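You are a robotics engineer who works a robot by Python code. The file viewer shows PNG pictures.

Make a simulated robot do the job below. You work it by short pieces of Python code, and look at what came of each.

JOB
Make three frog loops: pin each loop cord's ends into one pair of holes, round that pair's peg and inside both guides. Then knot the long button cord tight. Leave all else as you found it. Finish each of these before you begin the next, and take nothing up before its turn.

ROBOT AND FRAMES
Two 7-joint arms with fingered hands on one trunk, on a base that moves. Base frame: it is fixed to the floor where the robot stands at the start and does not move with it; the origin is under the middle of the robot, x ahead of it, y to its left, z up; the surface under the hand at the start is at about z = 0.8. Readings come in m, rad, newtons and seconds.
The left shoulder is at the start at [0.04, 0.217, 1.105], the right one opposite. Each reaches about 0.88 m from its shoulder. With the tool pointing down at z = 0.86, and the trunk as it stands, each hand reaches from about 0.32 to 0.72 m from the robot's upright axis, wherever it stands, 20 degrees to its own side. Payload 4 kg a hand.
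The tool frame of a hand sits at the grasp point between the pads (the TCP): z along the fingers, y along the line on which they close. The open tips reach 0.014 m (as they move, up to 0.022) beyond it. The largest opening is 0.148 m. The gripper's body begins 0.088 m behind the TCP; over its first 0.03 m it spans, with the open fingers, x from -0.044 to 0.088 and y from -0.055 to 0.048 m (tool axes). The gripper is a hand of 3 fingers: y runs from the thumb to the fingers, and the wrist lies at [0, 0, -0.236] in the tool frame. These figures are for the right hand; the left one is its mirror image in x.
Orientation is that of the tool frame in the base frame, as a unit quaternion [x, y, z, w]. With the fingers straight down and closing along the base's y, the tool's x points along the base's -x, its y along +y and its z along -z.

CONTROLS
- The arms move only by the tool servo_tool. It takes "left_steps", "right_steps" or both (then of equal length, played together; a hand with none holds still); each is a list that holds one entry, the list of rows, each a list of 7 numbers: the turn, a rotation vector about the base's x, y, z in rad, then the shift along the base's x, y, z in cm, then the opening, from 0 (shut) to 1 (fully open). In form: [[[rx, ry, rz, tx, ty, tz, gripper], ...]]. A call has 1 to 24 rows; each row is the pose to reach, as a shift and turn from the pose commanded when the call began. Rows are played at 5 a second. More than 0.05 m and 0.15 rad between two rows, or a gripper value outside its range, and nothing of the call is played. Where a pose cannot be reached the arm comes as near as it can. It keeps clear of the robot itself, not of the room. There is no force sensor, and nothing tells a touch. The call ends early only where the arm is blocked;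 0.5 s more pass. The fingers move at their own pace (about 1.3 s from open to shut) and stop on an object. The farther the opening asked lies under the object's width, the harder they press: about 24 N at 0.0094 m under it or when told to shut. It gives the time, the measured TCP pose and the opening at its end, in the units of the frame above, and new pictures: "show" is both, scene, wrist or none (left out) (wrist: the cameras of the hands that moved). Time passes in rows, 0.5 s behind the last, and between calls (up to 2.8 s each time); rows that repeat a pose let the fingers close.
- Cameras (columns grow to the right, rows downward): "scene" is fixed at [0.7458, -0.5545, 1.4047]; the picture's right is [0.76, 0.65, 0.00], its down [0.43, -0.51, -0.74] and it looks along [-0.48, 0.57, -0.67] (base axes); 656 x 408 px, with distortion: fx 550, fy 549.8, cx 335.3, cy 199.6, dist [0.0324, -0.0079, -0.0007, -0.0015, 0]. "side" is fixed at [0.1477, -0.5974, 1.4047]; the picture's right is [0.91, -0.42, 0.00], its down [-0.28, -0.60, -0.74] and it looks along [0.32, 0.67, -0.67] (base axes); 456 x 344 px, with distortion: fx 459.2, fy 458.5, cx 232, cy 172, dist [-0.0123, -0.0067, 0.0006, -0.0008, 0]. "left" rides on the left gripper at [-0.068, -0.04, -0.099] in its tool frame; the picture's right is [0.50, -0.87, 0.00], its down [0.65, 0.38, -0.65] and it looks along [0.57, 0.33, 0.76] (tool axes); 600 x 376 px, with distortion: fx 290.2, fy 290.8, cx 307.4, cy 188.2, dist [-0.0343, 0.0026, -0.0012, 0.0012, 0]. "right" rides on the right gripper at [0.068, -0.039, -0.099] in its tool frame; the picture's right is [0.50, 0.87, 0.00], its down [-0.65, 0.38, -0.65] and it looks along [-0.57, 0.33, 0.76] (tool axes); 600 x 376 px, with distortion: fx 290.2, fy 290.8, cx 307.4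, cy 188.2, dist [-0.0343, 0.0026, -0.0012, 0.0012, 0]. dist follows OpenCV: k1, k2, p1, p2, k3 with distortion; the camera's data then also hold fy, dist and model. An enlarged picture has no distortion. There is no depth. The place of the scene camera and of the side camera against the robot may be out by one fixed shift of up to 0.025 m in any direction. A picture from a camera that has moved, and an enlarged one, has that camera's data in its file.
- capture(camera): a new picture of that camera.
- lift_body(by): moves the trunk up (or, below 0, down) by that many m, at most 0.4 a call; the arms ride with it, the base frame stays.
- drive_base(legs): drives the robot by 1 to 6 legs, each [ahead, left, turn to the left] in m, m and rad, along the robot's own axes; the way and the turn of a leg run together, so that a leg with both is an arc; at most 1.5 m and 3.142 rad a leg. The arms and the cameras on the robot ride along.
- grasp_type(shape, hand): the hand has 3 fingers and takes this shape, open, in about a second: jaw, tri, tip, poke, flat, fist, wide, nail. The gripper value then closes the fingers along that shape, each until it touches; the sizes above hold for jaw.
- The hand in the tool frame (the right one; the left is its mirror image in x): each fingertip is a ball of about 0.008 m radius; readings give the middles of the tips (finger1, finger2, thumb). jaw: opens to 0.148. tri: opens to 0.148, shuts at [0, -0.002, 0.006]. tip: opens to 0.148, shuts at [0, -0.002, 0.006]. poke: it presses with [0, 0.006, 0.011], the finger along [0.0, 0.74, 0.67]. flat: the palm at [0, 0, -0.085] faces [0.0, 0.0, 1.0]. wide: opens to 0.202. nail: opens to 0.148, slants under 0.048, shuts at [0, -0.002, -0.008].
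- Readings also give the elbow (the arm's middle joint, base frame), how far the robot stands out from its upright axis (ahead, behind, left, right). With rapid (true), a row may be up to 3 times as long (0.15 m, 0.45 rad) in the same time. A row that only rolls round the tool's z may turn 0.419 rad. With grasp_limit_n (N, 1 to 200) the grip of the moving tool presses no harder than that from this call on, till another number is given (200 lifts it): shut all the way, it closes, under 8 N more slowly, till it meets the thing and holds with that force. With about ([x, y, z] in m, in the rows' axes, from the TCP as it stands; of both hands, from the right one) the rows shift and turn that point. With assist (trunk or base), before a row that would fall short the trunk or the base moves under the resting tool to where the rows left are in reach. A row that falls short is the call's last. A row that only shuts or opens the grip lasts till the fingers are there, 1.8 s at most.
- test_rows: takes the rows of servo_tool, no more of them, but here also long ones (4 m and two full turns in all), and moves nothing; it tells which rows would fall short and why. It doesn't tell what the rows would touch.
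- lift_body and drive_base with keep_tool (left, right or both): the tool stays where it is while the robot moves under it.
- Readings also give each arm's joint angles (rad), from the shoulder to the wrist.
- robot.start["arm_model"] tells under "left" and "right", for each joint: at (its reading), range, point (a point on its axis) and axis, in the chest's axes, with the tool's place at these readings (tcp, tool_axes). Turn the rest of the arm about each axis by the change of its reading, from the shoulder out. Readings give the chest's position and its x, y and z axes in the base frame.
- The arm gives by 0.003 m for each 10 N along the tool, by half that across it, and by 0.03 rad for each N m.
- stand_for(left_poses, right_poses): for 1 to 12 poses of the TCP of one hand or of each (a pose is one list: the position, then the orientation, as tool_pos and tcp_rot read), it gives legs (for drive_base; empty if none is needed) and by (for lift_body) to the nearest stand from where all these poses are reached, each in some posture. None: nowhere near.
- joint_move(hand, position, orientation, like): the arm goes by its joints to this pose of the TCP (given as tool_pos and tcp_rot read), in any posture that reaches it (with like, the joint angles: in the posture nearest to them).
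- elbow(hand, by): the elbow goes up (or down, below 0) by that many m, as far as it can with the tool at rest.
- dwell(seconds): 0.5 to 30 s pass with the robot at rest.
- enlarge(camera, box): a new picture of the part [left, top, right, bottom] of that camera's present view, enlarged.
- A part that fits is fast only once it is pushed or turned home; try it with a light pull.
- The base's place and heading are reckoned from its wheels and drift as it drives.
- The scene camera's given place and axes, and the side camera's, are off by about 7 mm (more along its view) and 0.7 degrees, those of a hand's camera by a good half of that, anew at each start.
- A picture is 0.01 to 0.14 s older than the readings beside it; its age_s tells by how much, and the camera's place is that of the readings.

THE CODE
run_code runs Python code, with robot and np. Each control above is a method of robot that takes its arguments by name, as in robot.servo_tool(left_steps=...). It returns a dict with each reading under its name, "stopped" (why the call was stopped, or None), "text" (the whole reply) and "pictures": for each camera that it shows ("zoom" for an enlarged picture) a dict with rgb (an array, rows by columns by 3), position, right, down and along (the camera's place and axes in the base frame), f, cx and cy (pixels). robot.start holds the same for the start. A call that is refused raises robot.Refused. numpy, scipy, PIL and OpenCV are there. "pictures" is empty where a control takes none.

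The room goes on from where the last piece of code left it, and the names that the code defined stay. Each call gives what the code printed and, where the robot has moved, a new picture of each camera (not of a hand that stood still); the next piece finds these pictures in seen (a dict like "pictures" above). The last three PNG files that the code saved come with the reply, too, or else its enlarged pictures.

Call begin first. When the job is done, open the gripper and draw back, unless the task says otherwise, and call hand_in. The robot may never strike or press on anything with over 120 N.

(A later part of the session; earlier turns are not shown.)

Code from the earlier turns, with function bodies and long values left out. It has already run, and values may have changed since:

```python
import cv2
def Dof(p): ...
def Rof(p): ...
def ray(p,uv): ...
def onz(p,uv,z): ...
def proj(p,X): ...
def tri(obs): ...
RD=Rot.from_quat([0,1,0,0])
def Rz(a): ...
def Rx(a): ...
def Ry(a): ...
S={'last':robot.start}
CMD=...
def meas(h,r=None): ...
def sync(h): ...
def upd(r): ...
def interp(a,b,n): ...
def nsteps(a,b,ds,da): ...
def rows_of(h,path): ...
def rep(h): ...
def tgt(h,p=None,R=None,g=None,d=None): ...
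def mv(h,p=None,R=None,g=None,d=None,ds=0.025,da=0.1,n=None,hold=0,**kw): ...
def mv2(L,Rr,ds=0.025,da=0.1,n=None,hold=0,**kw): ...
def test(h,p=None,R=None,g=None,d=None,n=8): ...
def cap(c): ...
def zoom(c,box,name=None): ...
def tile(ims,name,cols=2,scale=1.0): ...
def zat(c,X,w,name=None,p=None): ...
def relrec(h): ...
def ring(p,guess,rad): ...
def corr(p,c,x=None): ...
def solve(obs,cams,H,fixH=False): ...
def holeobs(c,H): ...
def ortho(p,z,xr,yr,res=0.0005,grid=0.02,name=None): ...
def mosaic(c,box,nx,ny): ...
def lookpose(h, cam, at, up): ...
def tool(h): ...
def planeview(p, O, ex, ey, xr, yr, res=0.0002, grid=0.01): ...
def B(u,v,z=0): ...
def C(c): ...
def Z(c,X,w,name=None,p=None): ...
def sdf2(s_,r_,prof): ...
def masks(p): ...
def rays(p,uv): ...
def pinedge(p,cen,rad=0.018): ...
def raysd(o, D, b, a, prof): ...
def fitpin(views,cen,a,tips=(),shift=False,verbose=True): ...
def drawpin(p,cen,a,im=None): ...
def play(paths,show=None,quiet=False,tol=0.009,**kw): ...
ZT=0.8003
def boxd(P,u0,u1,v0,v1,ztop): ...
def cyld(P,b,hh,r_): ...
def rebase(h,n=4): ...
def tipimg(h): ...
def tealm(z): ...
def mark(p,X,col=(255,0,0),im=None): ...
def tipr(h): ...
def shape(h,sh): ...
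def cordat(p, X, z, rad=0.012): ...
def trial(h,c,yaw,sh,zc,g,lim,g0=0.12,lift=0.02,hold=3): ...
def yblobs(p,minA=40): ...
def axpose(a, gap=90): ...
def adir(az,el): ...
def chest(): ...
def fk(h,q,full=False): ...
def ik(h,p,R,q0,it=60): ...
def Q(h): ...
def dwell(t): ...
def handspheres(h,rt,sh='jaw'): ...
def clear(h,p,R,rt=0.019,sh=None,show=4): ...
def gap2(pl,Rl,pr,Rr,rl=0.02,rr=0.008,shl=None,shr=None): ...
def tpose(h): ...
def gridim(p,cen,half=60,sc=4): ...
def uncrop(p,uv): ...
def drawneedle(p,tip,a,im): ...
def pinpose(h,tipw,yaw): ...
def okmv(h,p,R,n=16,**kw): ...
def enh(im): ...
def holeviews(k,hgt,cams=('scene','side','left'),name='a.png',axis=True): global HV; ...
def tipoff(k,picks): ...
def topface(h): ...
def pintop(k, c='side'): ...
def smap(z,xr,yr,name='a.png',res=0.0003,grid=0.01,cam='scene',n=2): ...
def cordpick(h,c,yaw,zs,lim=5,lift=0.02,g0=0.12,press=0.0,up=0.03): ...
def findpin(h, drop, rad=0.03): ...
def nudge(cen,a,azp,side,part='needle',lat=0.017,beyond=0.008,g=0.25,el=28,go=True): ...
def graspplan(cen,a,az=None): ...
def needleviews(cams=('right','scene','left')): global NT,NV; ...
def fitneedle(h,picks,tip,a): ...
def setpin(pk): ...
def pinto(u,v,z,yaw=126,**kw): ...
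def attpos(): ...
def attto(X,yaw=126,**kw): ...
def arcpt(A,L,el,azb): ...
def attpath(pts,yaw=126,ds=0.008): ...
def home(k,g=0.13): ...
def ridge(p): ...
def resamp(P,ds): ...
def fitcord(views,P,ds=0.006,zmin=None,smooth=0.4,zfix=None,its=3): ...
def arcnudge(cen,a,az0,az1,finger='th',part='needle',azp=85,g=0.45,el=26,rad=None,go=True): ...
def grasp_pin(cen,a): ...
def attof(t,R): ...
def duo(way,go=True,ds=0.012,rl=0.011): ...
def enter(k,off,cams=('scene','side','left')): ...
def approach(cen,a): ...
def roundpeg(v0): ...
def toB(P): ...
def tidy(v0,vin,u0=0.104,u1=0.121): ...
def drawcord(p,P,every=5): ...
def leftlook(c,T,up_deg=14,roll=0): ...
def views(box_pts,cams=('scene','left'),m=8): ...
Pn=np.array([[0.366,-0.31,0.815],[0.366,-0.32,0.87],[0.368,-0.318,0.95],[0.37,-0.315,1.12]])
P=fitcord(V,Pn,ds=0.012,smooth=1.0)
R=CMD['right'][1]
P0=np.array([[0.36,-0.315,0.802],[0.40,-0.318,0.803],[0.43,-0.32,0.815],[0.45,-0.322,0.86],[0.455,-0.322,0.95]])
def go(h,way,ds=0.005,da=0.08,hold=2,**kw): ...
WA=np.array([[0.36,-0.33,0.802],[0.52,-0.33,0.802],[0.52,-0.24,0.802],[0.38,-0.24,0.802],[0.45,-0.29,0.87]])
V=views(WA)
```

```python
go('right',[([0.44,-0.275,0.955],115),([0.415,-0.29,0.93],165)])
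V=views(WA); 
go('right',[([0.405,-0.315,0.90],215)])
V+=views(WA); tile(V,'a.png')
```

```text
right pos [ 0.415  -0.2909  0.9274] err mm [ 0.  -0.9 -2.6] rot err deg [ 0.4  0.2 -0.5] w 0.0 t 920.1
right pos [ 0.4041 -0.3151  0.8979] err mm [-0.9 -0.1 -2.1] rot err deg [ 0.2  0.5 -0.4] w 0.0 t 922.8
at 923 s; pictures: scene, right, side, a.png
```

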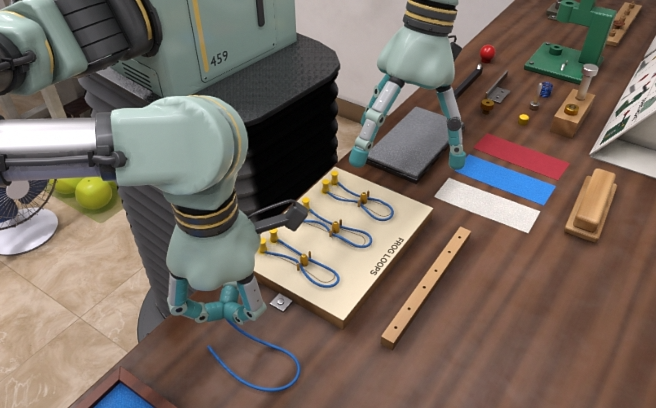

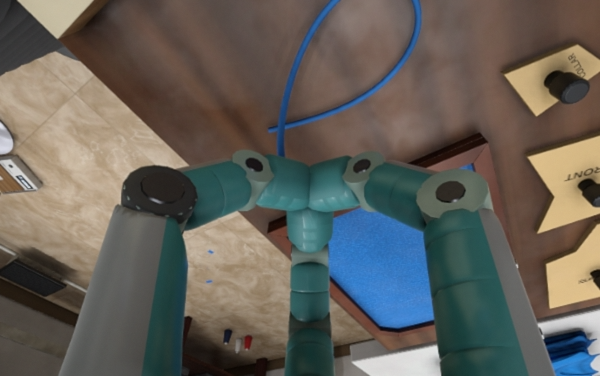

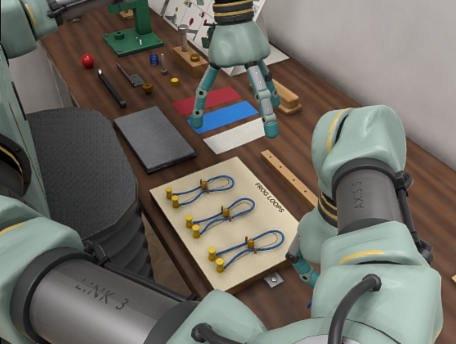

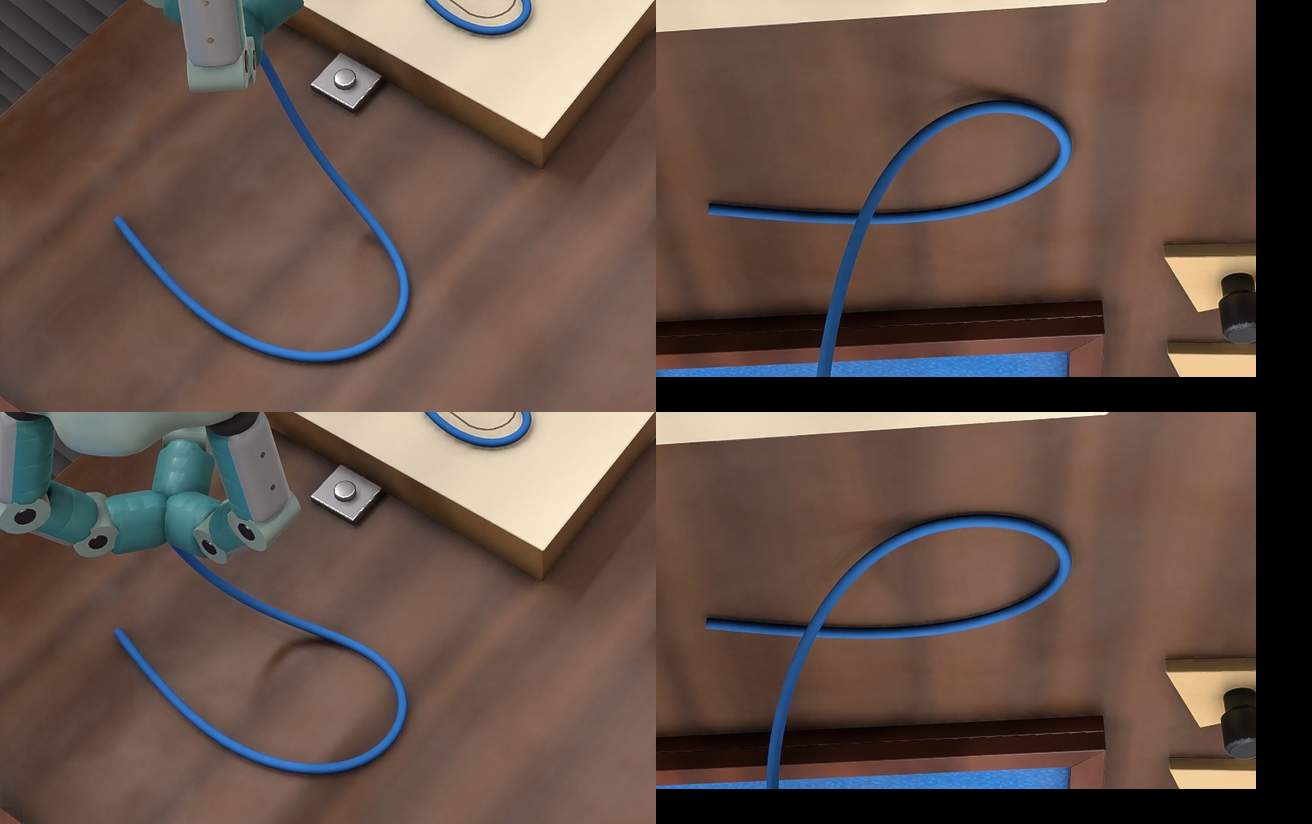

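```python
def tops(P,name=None,xr=(0.33,0.55),yr=(-0.41,-0.21),res=0.0004):
    im=np.full((int((xr[1]-xr[0])/res),int((yr[1]-yr[0])/res),3),255,np.uint8)
    f=lambda p:(int((yr[1]-p[1])/res),int((xr[1]-p[0])/res))
    for gx in np.arange(xr[0]+0.01,xr[1],0.02): cv2.line(im,f([gx,yr[0]]),f([gx,yr[1]]),(220,220,220),1); cv2.putText(im,'%d'%round(gx*1000),f([gx,yr[1]]),0,0.4,(0,120,0),1)
    for gy in np.arange(yr[0]+0.01,yr[1],0.02): cv2.line(im,f([xr[0],gy]),f([xr[1],gy]),(220,220,220),1); cv2.putText(im,'%d'%round(gy*1000),(f([0,gy])[0]-14,10),0,0.4,(0,120,0),1)
    for i in np.argsort(P[:-1,2]+P[1:,2]):
        t=np.clip((P[i,2]-0.802)/0.03,0,1); cv2.line(im,f(P[i]),f(P[i+1]),(int(255*t),60,int(255*(1-t))),8)
    for i in range(0,len(P),5): cv2.putText(im,str(i),(f(P[i])[0]+6,f(P[i])[1]-4),0,0.45,(0,0,0),1)
    return im
s=V[2]
P0=np.array([onz(s,u,z) for u,z in [((118,220),.802),((200,315),.802),((320,357),.802),((390,330),.802),((403,285),.802),((370,243),.802),((310,220),.808),((250,190),.835),((185,145),.885)]])
P=fitcord(V[2:],P0,ds=0.01,smooth=1.0); print(np.round(P*1000).astype(int).tolist())
tile([drawcord(v,P) for v in V[2:]]+[tops(P)],'a.png')
```

```text
[[364, -328, 802], [374, -330, 802], [384, -331, 802], [393, -333, 802], [403, -334, 802], [413, -334, 802], [423, -334, 802], [433, -334, 803], [443, -332, 803], [453, -329, 803], [462, -325, 803], [470, -319, 803], [476, -311, 803], [480, -302, 802], [481, -292, 802], [478, -283, 802], [471, -275, 802], [462, -271, 802], [452, -270, 802], [442, -271, 803], [433, -274, 804], [424, -278, 807], [416, -283, 811], [409, -288, 817], [403, -292, 823], [399, -296, 831], [395, -300, 840], [393, -304, 849], [393, -307, 858], [394, -311, 867], [397, -315, 876], [401, -318, 885]]
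at 923 s; pictures: a.png
```

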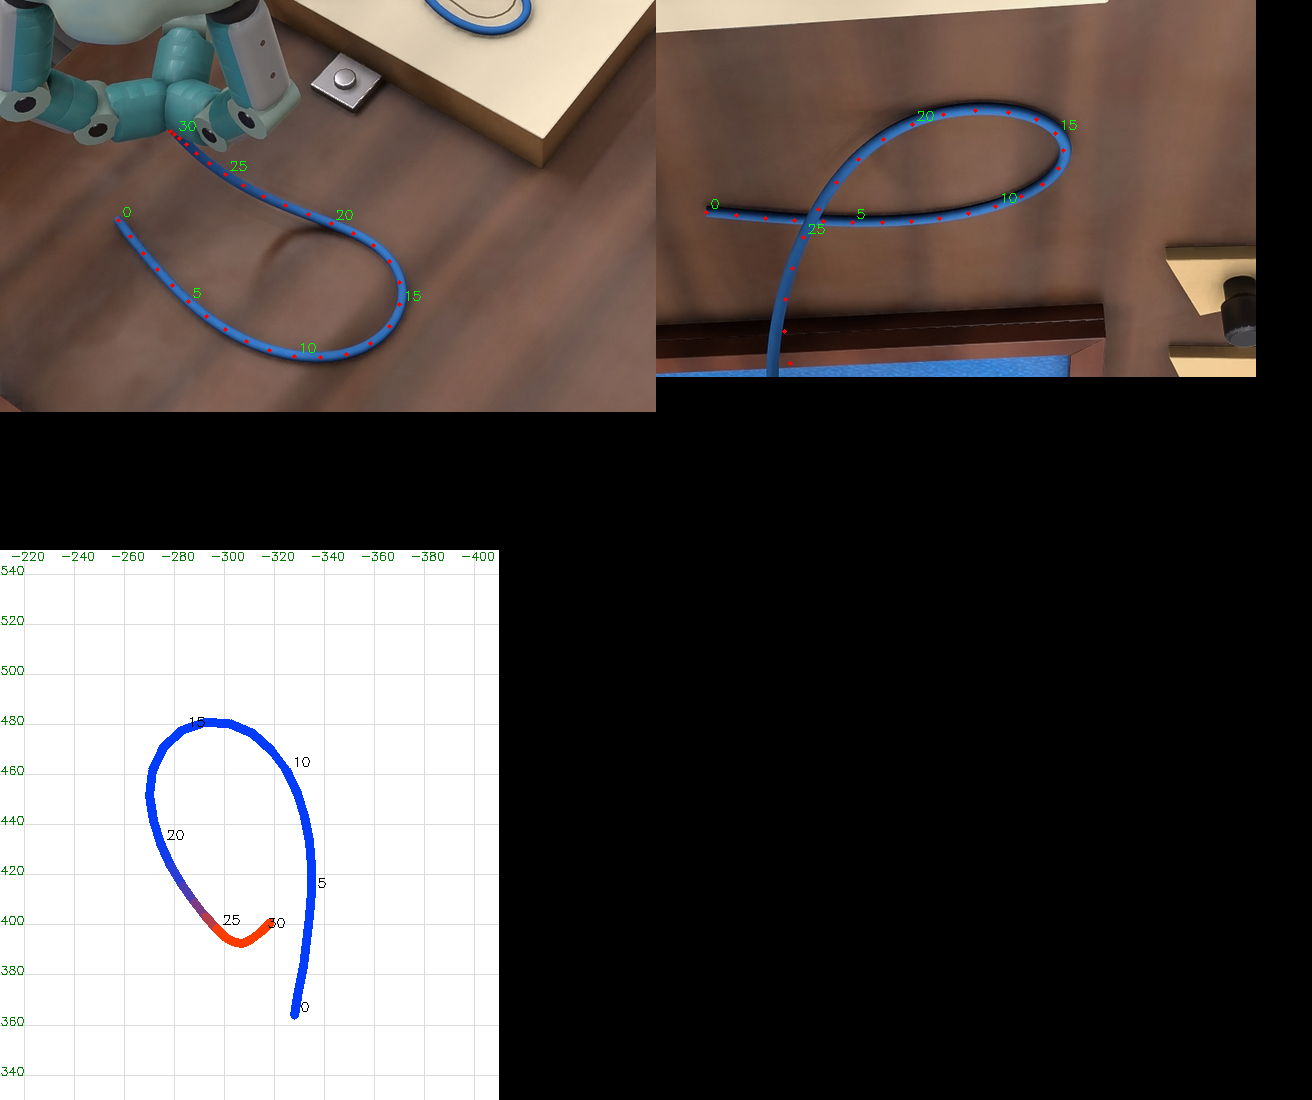

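```python
print(test('right',[0.47,-0.345,0.83],Rz(300)*RD,n=12)[:300])
go('right',[([0.425,-0.34,0.885],245),([0.455,-0.352,0.865],280)])
WA=np.array([[0.36,-0.36,0.802],[0.50,-0.36,0.802],[0.50,-0.25,0.802],[0.38,-0.25,0.802],[0.45,-0.35,0.86]])
V=views(WA); tile(V+[C('right')],'a.png'); print(S['last']['right_joints'] if 'right_joints' in S['last'] else [k for k in S['last']])
```

```text
right hand would fall short: row 11, 12 (row 11: joint 3, 7 at its end (1 is at the shoulder); short by 0.008 m and 0.105 rad; another posture of the arm reaches the last pose; with assist the robot looks for a place from which the rows are in reach)
right fingertips at the last pose, as now bent (b
right pos [ 0.4537 -0.3536  0.8643] err mm [-1.3 -1.6 -0.7] rot err deg [-0.1  0.4 -0.3] w 0.0 t 926.5
['stopped', 'text', 'time', 'left_tool_pos', 'left_tcp_rot', 'left_grip_width', 'left_shape', 'left_fingertips', 'left_joint angles', 'left_elbow', 'right_tool_pos', 'right_tcp_rot', 'right_grip_width', 'right_shape', 'right_fingertips', 'right_joint angles', 'right_elbow', "right joints allow a turn about the tool's z of", 'trunk travel left (down, up)', 'robot x, y, heading', 'stands out', 'chest position', 'chest axes', 'pictures']
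at 927 s; pictures: scene, right, side, a.png
```

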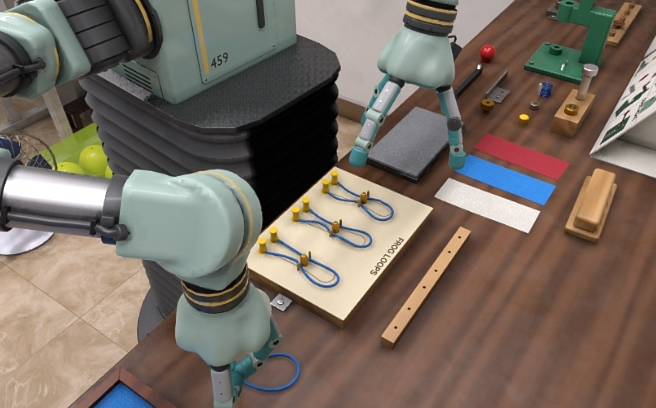

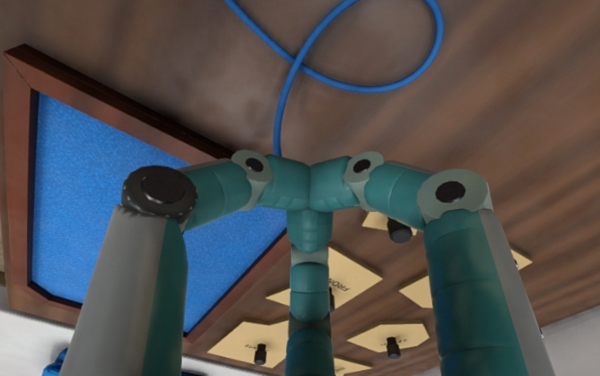

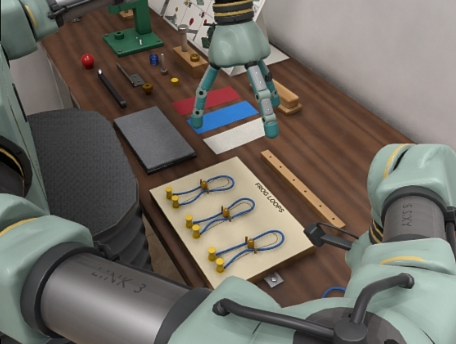

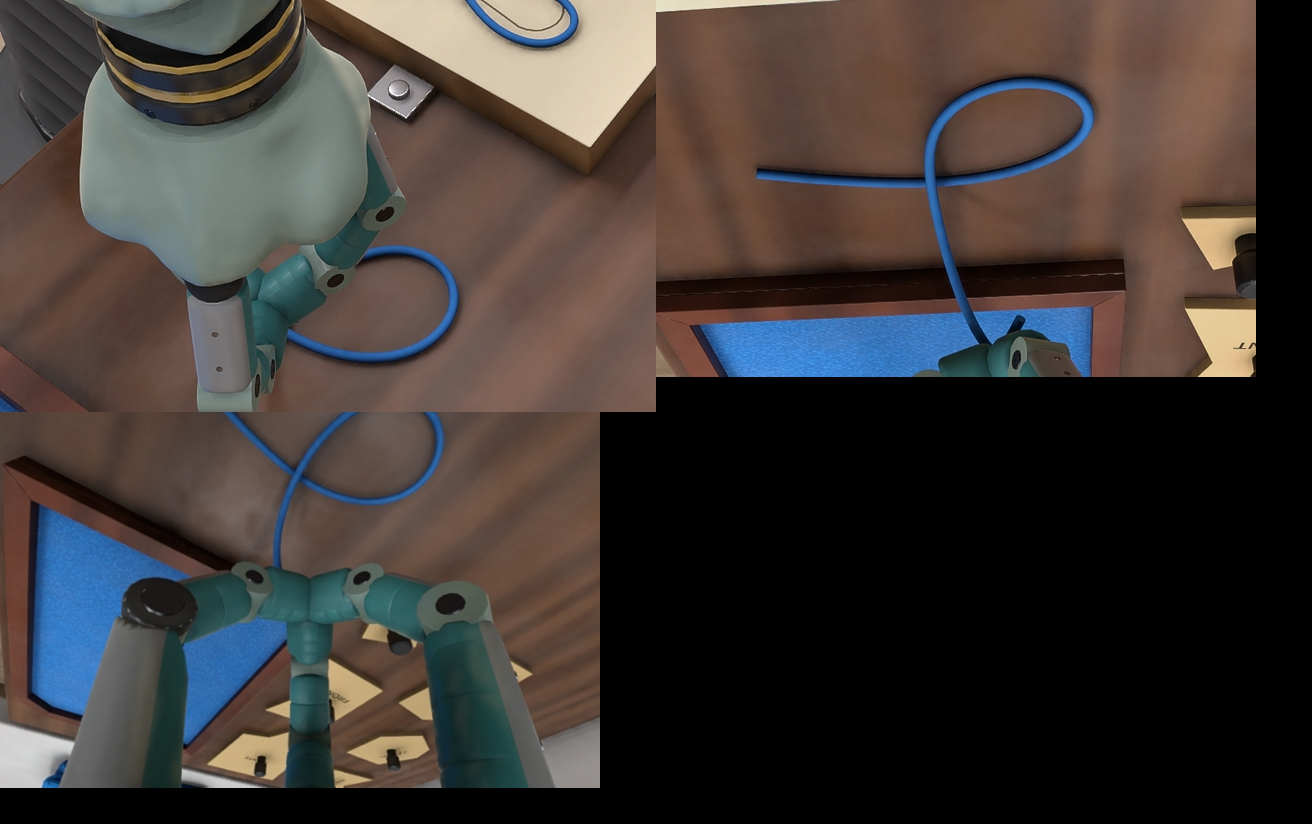

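```python
l=V[1]; r=C('right')
P0=np.array([onz(l,(u[0]-656,u[1]),z) for u,z in [((758,174),.802),((850,181),.802),((950,180),.802),((1050,163),.802),((1088,118),.802),((1030,84),.802),((960,100),.803),((931,150),.808),((940,230),.822),((960,290),.84),((983,338),.858)]])
P=fitcord(V+[r],P0,ds=0.01,smooth=1.0); print(np.round(P*1000).astype(int).tolist())
tile([drawcord(v,P) for v in V+[r]]+[tops(P)],'a.png'); print(S['last']["right joints allow a turn about the tool's z of"],S['last']['right_joint angles'])
```

```text
[[364, -328, 802], [374, -329, 802], [384, -330, 803], [394, -331, 803], [404, -332, 803], [414, -333, 803], [424, -333, 803], [433, -332, 803], [443, -331, 803], [453, -328, 802], [462, -324, 802], [470, -318, 802], [476, -311, 802], [480, -302, 802], [481, -292, 802], [478, -283, 802], [471, -276, 803], [462, -272, 802], [452, -273, 802], [444, -278, 802], [437, -285, 802], [432, -293, 803], [429, -303, 803], [427, -312, 805], [427, -322, 808], [429, -331, 812], [430, -339, 817], [433, -346, 824], [435, -351, 832], [438, -356, 840], [440, -360, 849], [443, -363, 858]]
[6.283, 0.0] [2.042, 1.026, -2.183, 1.887, -1.866, 1.564, -3.005]
at 927 s; pictures: a.png
```

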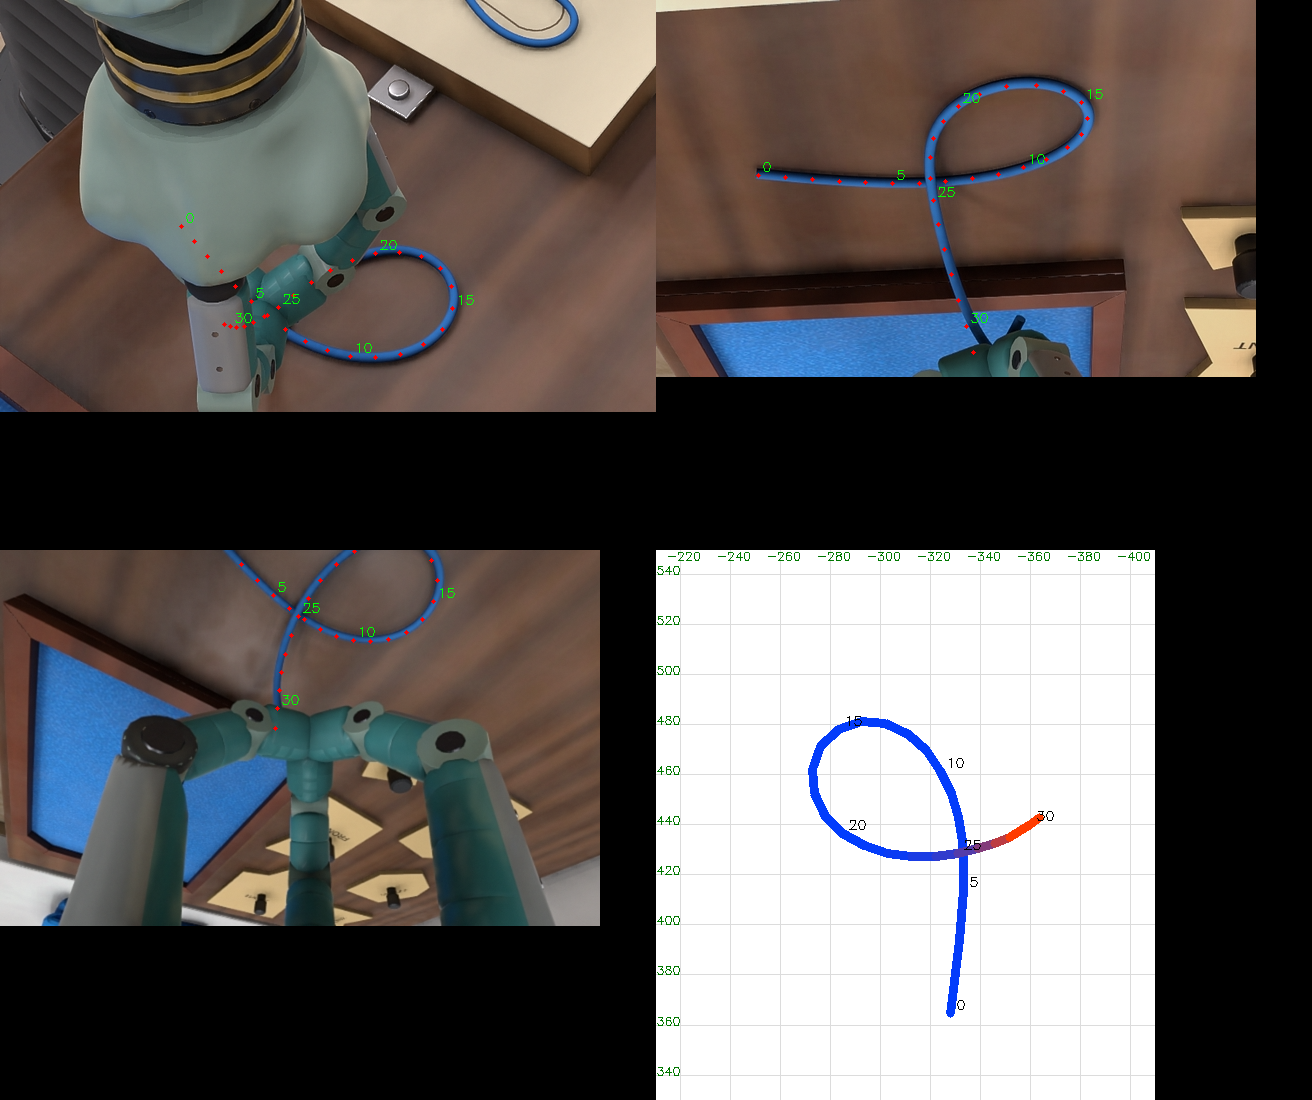

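```python
print(clear('right',np.array([0.482,-0.342,0.808]),Rz(280)*RD,0.019,'nail'))
print(test('right',[0.482,-0.342,0.808],Rz(278)*RD,n=8)[:200])
go('right',[([0.472,-0.345,0.84],279),([0.482,-0.342,0.812],278)],ds=0.004)
V=views(WA)+[C('right')]
mv('right',g=0.12,hold=4,quiet=True)
mv('right',d=[0,0,0.06],ds=0.006,hold=2)
V+=[views(WA,('left',))[0],C('right')]; tile(V[1:],'a.png')
```

```text
[('table', 5.2, 'f1tip'), ('tray9', 20.7, 'f2m'), ('knob', 22.6, 'f2m'), ('tray8', 33.4, 'f2j')]
every row is in reach
right fingertips at the last pose, as now bent (base frame): [[0.484, -0.338, 0.814], [0.486, -0.349, 0.814], [0.475, -0.343, 0.814]]
right pos [ 0.4814 -0.342   0.8117] err mm [-0.6  0.  -0.3] rot err deg [-0.1  0.4 -0.3] w 0.0 t 930.3
right pos [ 0.4814 -0.3432  0.8716] err mm [-0.6 -1.2 -0.4] rot err deg [-0.3  0.4 -0.3] w 0.0173 t 934.6
at 935 s; pictures: scene, right, side, a.png
```

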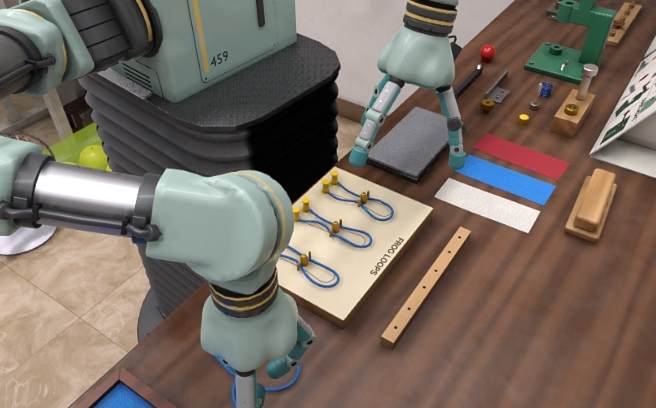

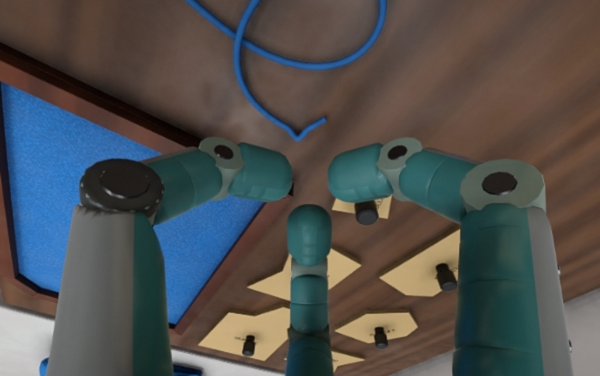

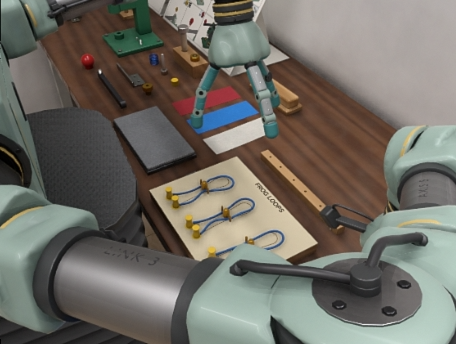

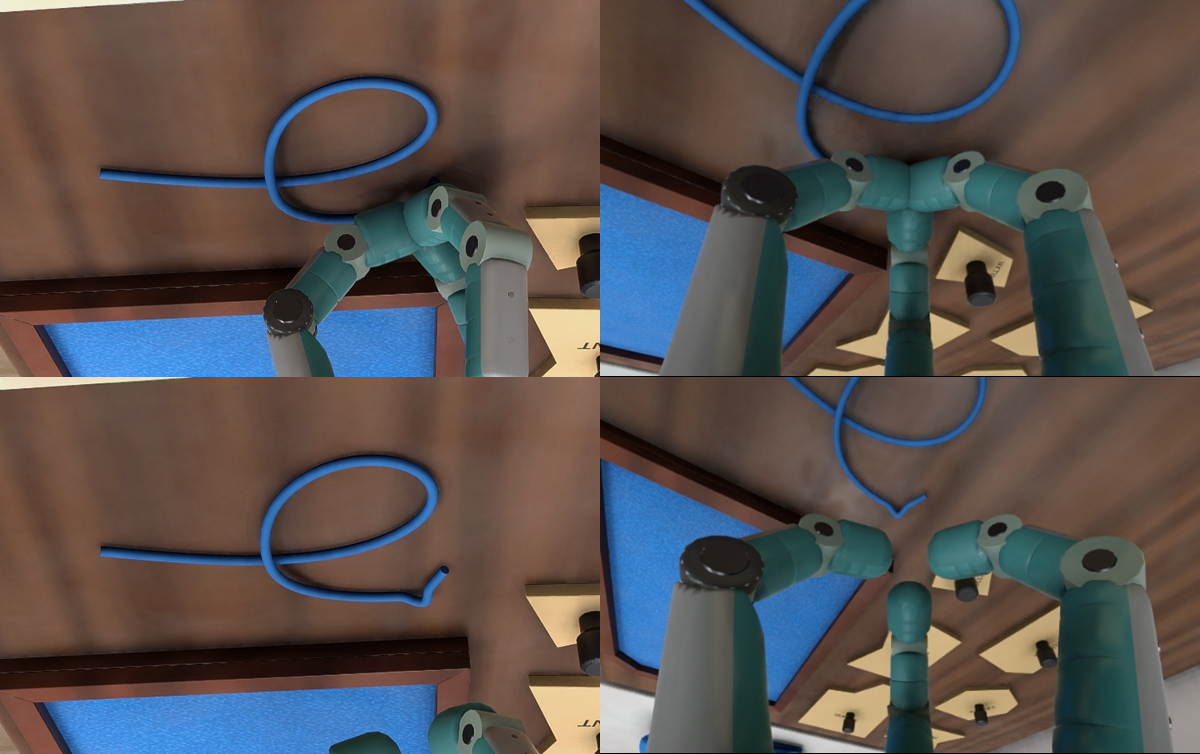

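```python
go('right',[([0.46,-0.36,0.93],240),([0.42,-0.40,0.97],160),([0.40,-0.42,0.97],90)],ds=0.02,da=0.13)
WA=np.array([[0.36,-0.37,0.802],[0.51,-0.37,0.802],[0.51,-0.25,0.802],[0.38,-0.25,0.802]])
V=views(WA,('scene','left','right'))
tile([ortho(v,0.802,(0.35,0.53),(-0.39,-0.24),0.0003,0.01) for v in V],'a.png',cols=3)
```

```text
right pos [ 0.4006 -0.4202  0.9696] err mm [ 0.6 -0.2 -0.4] rot err deg [ 0.4 -0.1 -0.3] w 0.0173 t 941.1
at 941 s; pictures: scene, right, side, a.png
```

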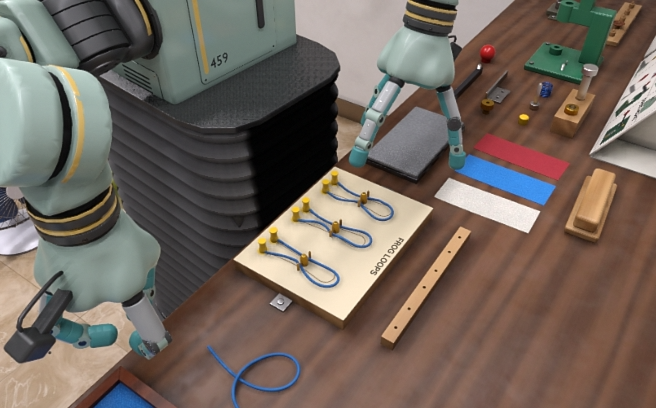

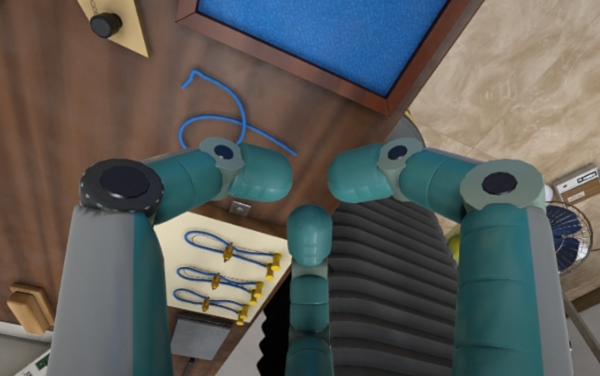

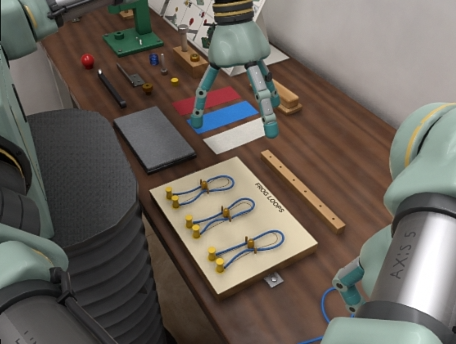

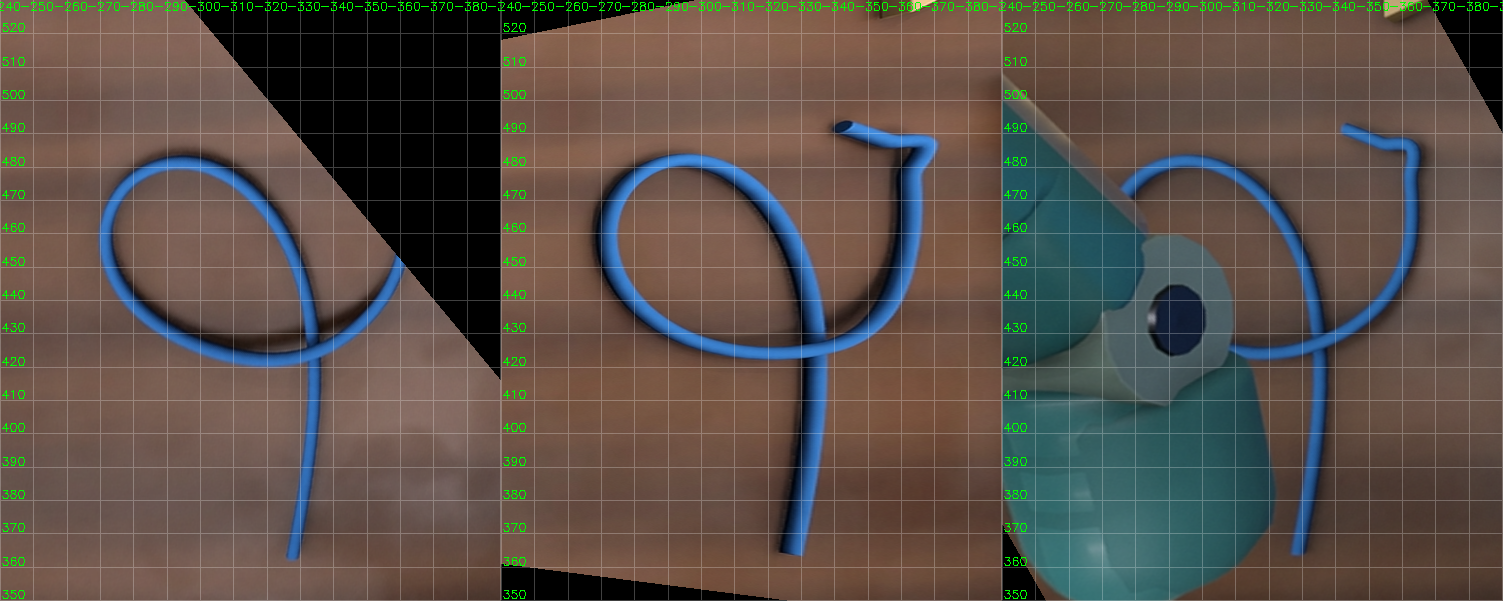

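```python
def lmap(name=None,xr=(0.35,0.53),yr=(-0.39,-0.23),cams=('left',),z=0.802):
    W_=np.array([[xr[0]+0.01,yr[0]+0.02,z],[xr[1]-0.02,yr[0]+0.02,z],[xr[1]-0.02,yr[1]-0.01,z],[xr[0]+0.03,yr[1]-0.01,z]])
    V=views(W_,cams); ims=[ortho(v,z,xr,yr,0.0003,0.01) for v in V]
    if name: tile(ims,name,cols=len(ims))
    return V,ims
c,az=cordat(V[0],[0.470,-0.319],0.802,rad=0.008); print(c,az,cordat(V[1],[0.470,-0.319],0.802,rad=0.008))
yaw=az-60+120   # one finger inside the loop
print(yaw)
cordpick('right',c,yaw,ZT,lift=0.012,g0=0.10)
V1=views(WA,('left',))
go('right',[(CMD['right'][0]+[0,0,0.008],yaw),([0.462,-0.297,0.82],yaw+22)],ds=0.003)
V2=views(WA,('left',)); tile(V1+V2+[C('right')],'a.png')
```

```text
[ 0.4692 -0.318   0.802 ] 41.39495314014147 (array([ 0.4698, -0.3188,  0.802 ]), np.float64(41.68720383887822))
101.39495314014147
[('table', -1.3, 'f1tip'), ('tray7', 25.8, 'f1m'), ('tray8', 28.8, 'f1m'), ('tray6', 30.2, 'f1m')]
offset [-2.0517 -0.6787 -1.3761]
z 0.8009 0.8019 [7.3 9.3 5.8] [-6.9 -5.9 -6.7] 0.0
right pos [ 0.4612 -0.2971  0.8187] err mm [-0.8 -0.1 -1.3] rot err deg [ 0.4  0.2 -0.6] w 0.0 t 951.5
at 952 s; pictures: scene, right, side, a.png
```

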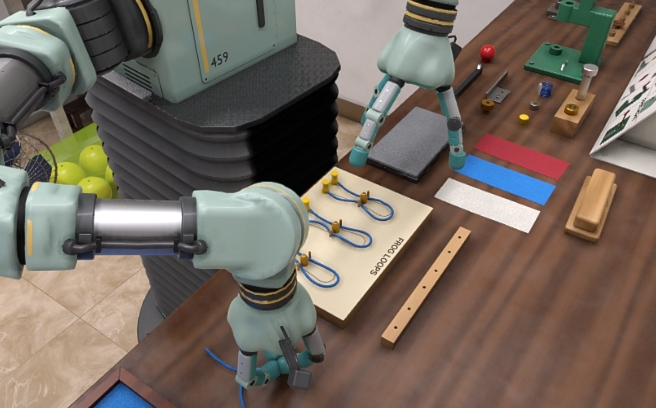

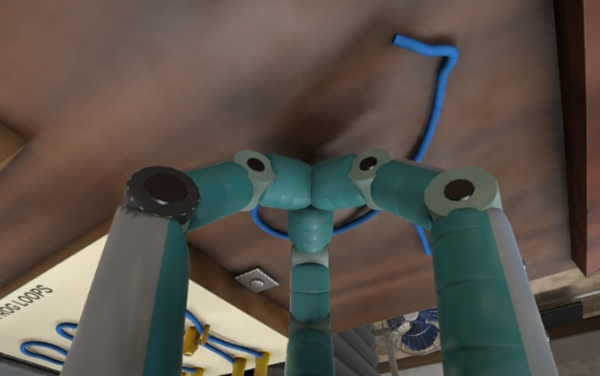

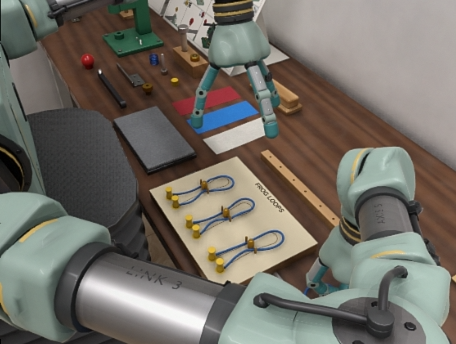

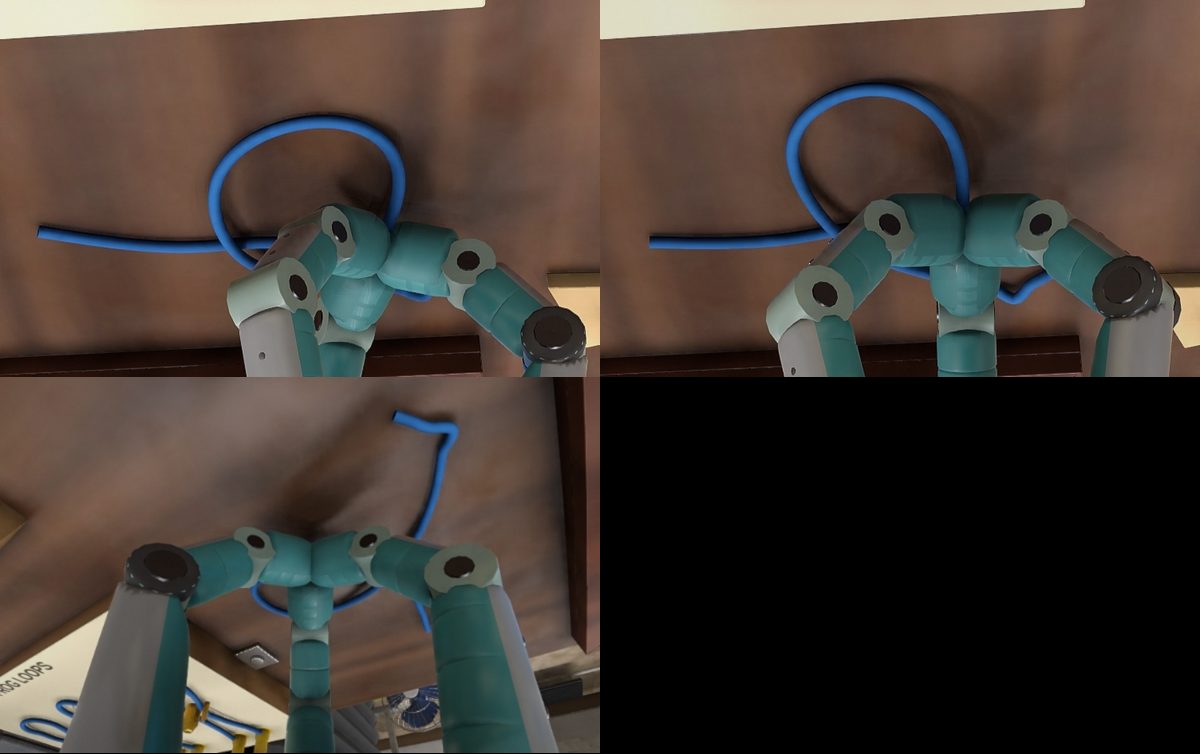

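```python
mv('right',d=[0,0,-0.010],ds=0.003,quiet=True)
mv('right',g=0.10,hold=4,quiet=True)
mv('right',d=[0,0,0.03],ds=0.006,quiet=True)
go('right',[([0.47,-0.33,0.89],110,0.5)],ds=0.015)
V,ims=lmap('a.png',cams=('left','right'))
```

```text
right pos [ 0.4688 -0.3302  0.8892] err mm [-1.2 -0.2 -0.8] rot err deg [ 0.5 -0.3 -0.5] w 0.0748 t 957.6
at 958 s; pictures: scene, right, side, a.png
```

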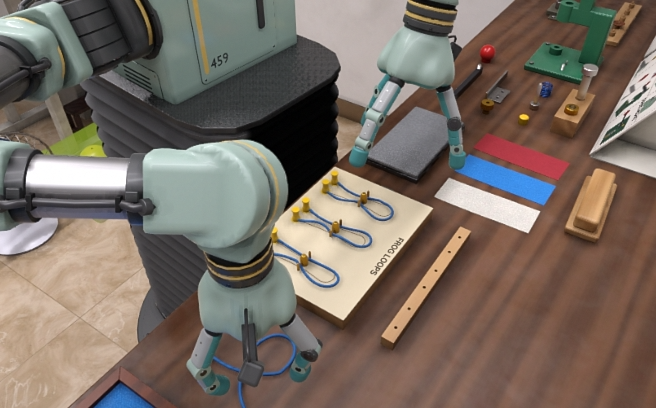

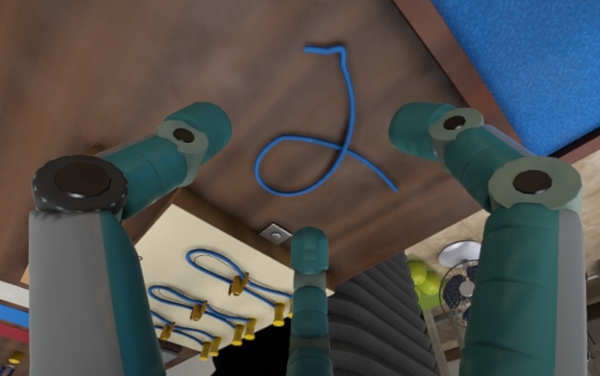

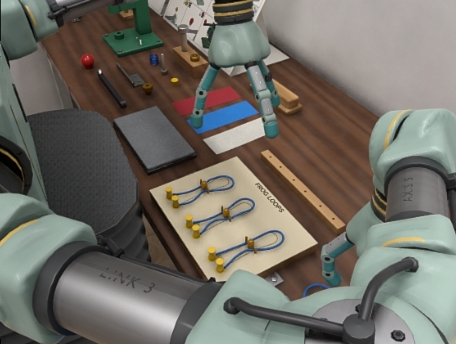

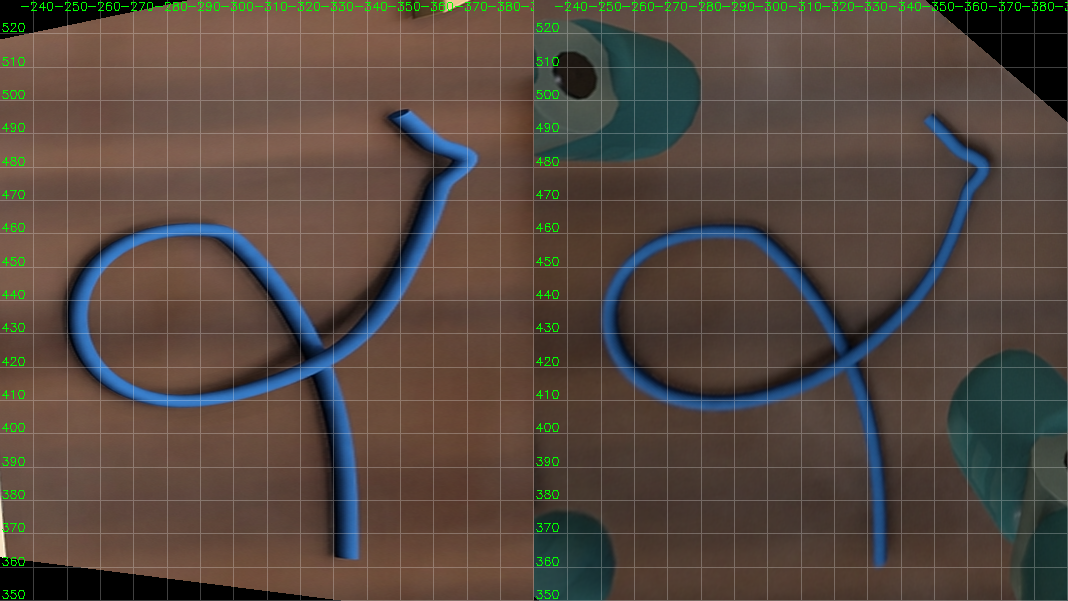

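```python
c=np.array([0.480,-0.3615,0.802])
print(clear('right',np.array([0.480,-0.3615,0.8015]),Rz(72)*RD,0.015,'nail'))
mv('right',g=0.10,hold=2,quiet=True)
cordpick('right',c,72,ZT,lift=0.010,g0=0.10)
V1=views(WA,('left',))
go('right',[([0.480,-0.345,0.812],105),([0.470,-0.332,0.812],150)],ds=0.003,da=0.06)
V2=views(WA,('left',)); tile(V1+V2+[C('right')],'a.png')
```

```text
[('table', -1.3, 'f1tip'), ('tray7', 3.7, 'f1m'), ('tray6', 8.6, 'f1m'), ('knob', 9.0, 'thm')]
[('table', -1.3, 'f1tip'), ('tray7', 3.4, 'f1m'), ('tray6', 7.2, 'f1m'), ('knob', 9.3, 'thm')]
offset [-0.9356 -1.4047 -1.3326]
z 0.8024 0.8028 [8.  8.1 6.5] [-6.9 -5.7 -7.3] 0.0
right pos [ 0.4697 -0.3326  0.8118] err mm [-0.3 -0.6 -0.2] rot err deg [ 0.5  0.4 -0.1] w 0.0 t 973.8
at 974 s; pictures: scene, right, side, a.png
```

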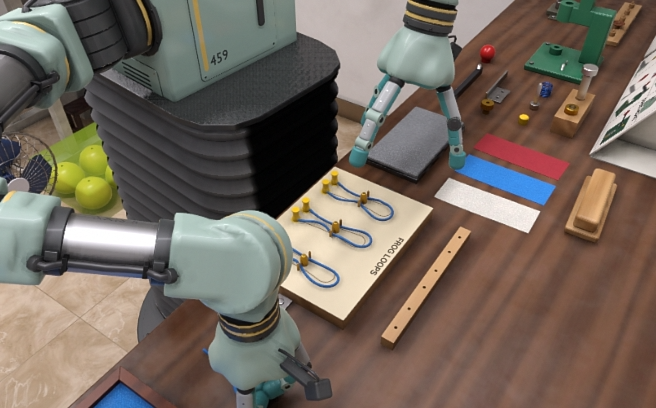

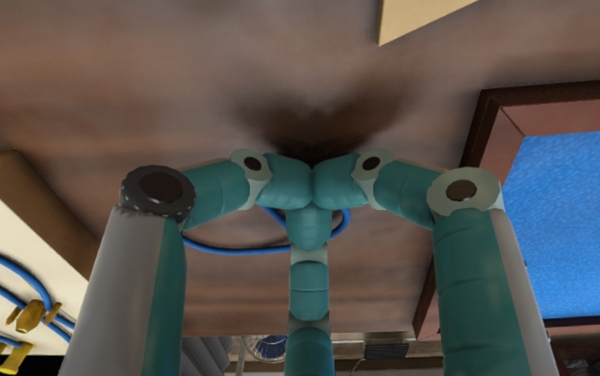

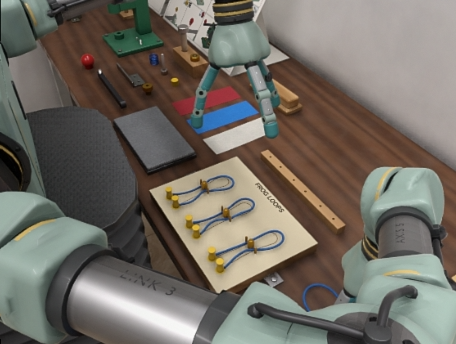

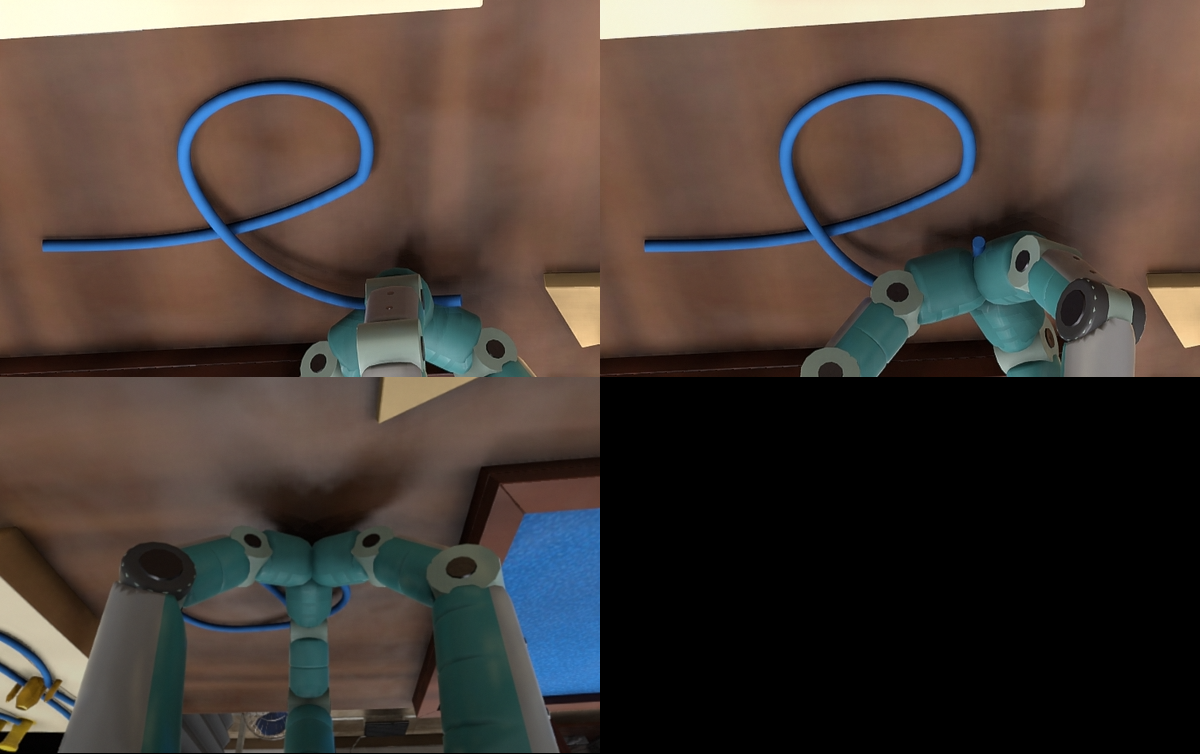

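```python
go('right',[([0.467,-0.332,0.810],172),([0.467,-0.332,0.807],172)],ds=0.003,da=0.06)
V1=views(WA,('left',))
mv('right',g=0.10,hold=4,quiet=True)
mv('right',d=[0,0,0.03],ds=0.005,quiet=True)
go('right',[([0.47,-0.33,0.89],110,0.5)],ds=0.015,da=0.12)
V,ims=lmap(cams=('left','right')); tile(ims+V1+[V[0]],'a.png')
```

```text
right pos [ 0.4669 -0.3336  0.8058] err mm [-0.1 -1.6 -1.2] rot err deg [ 0.5  0.4 -0.4] w 0.0 t 975.9
right pos [ 0.4684 -0.3309  0.8896] err mm [-1.6 -0.9 -0.4] rot err deg [ 0.5 -0.1 -0.2] w 0.0733 t 981.8
at 982 s; pictures: scene, right, side, a.png
```

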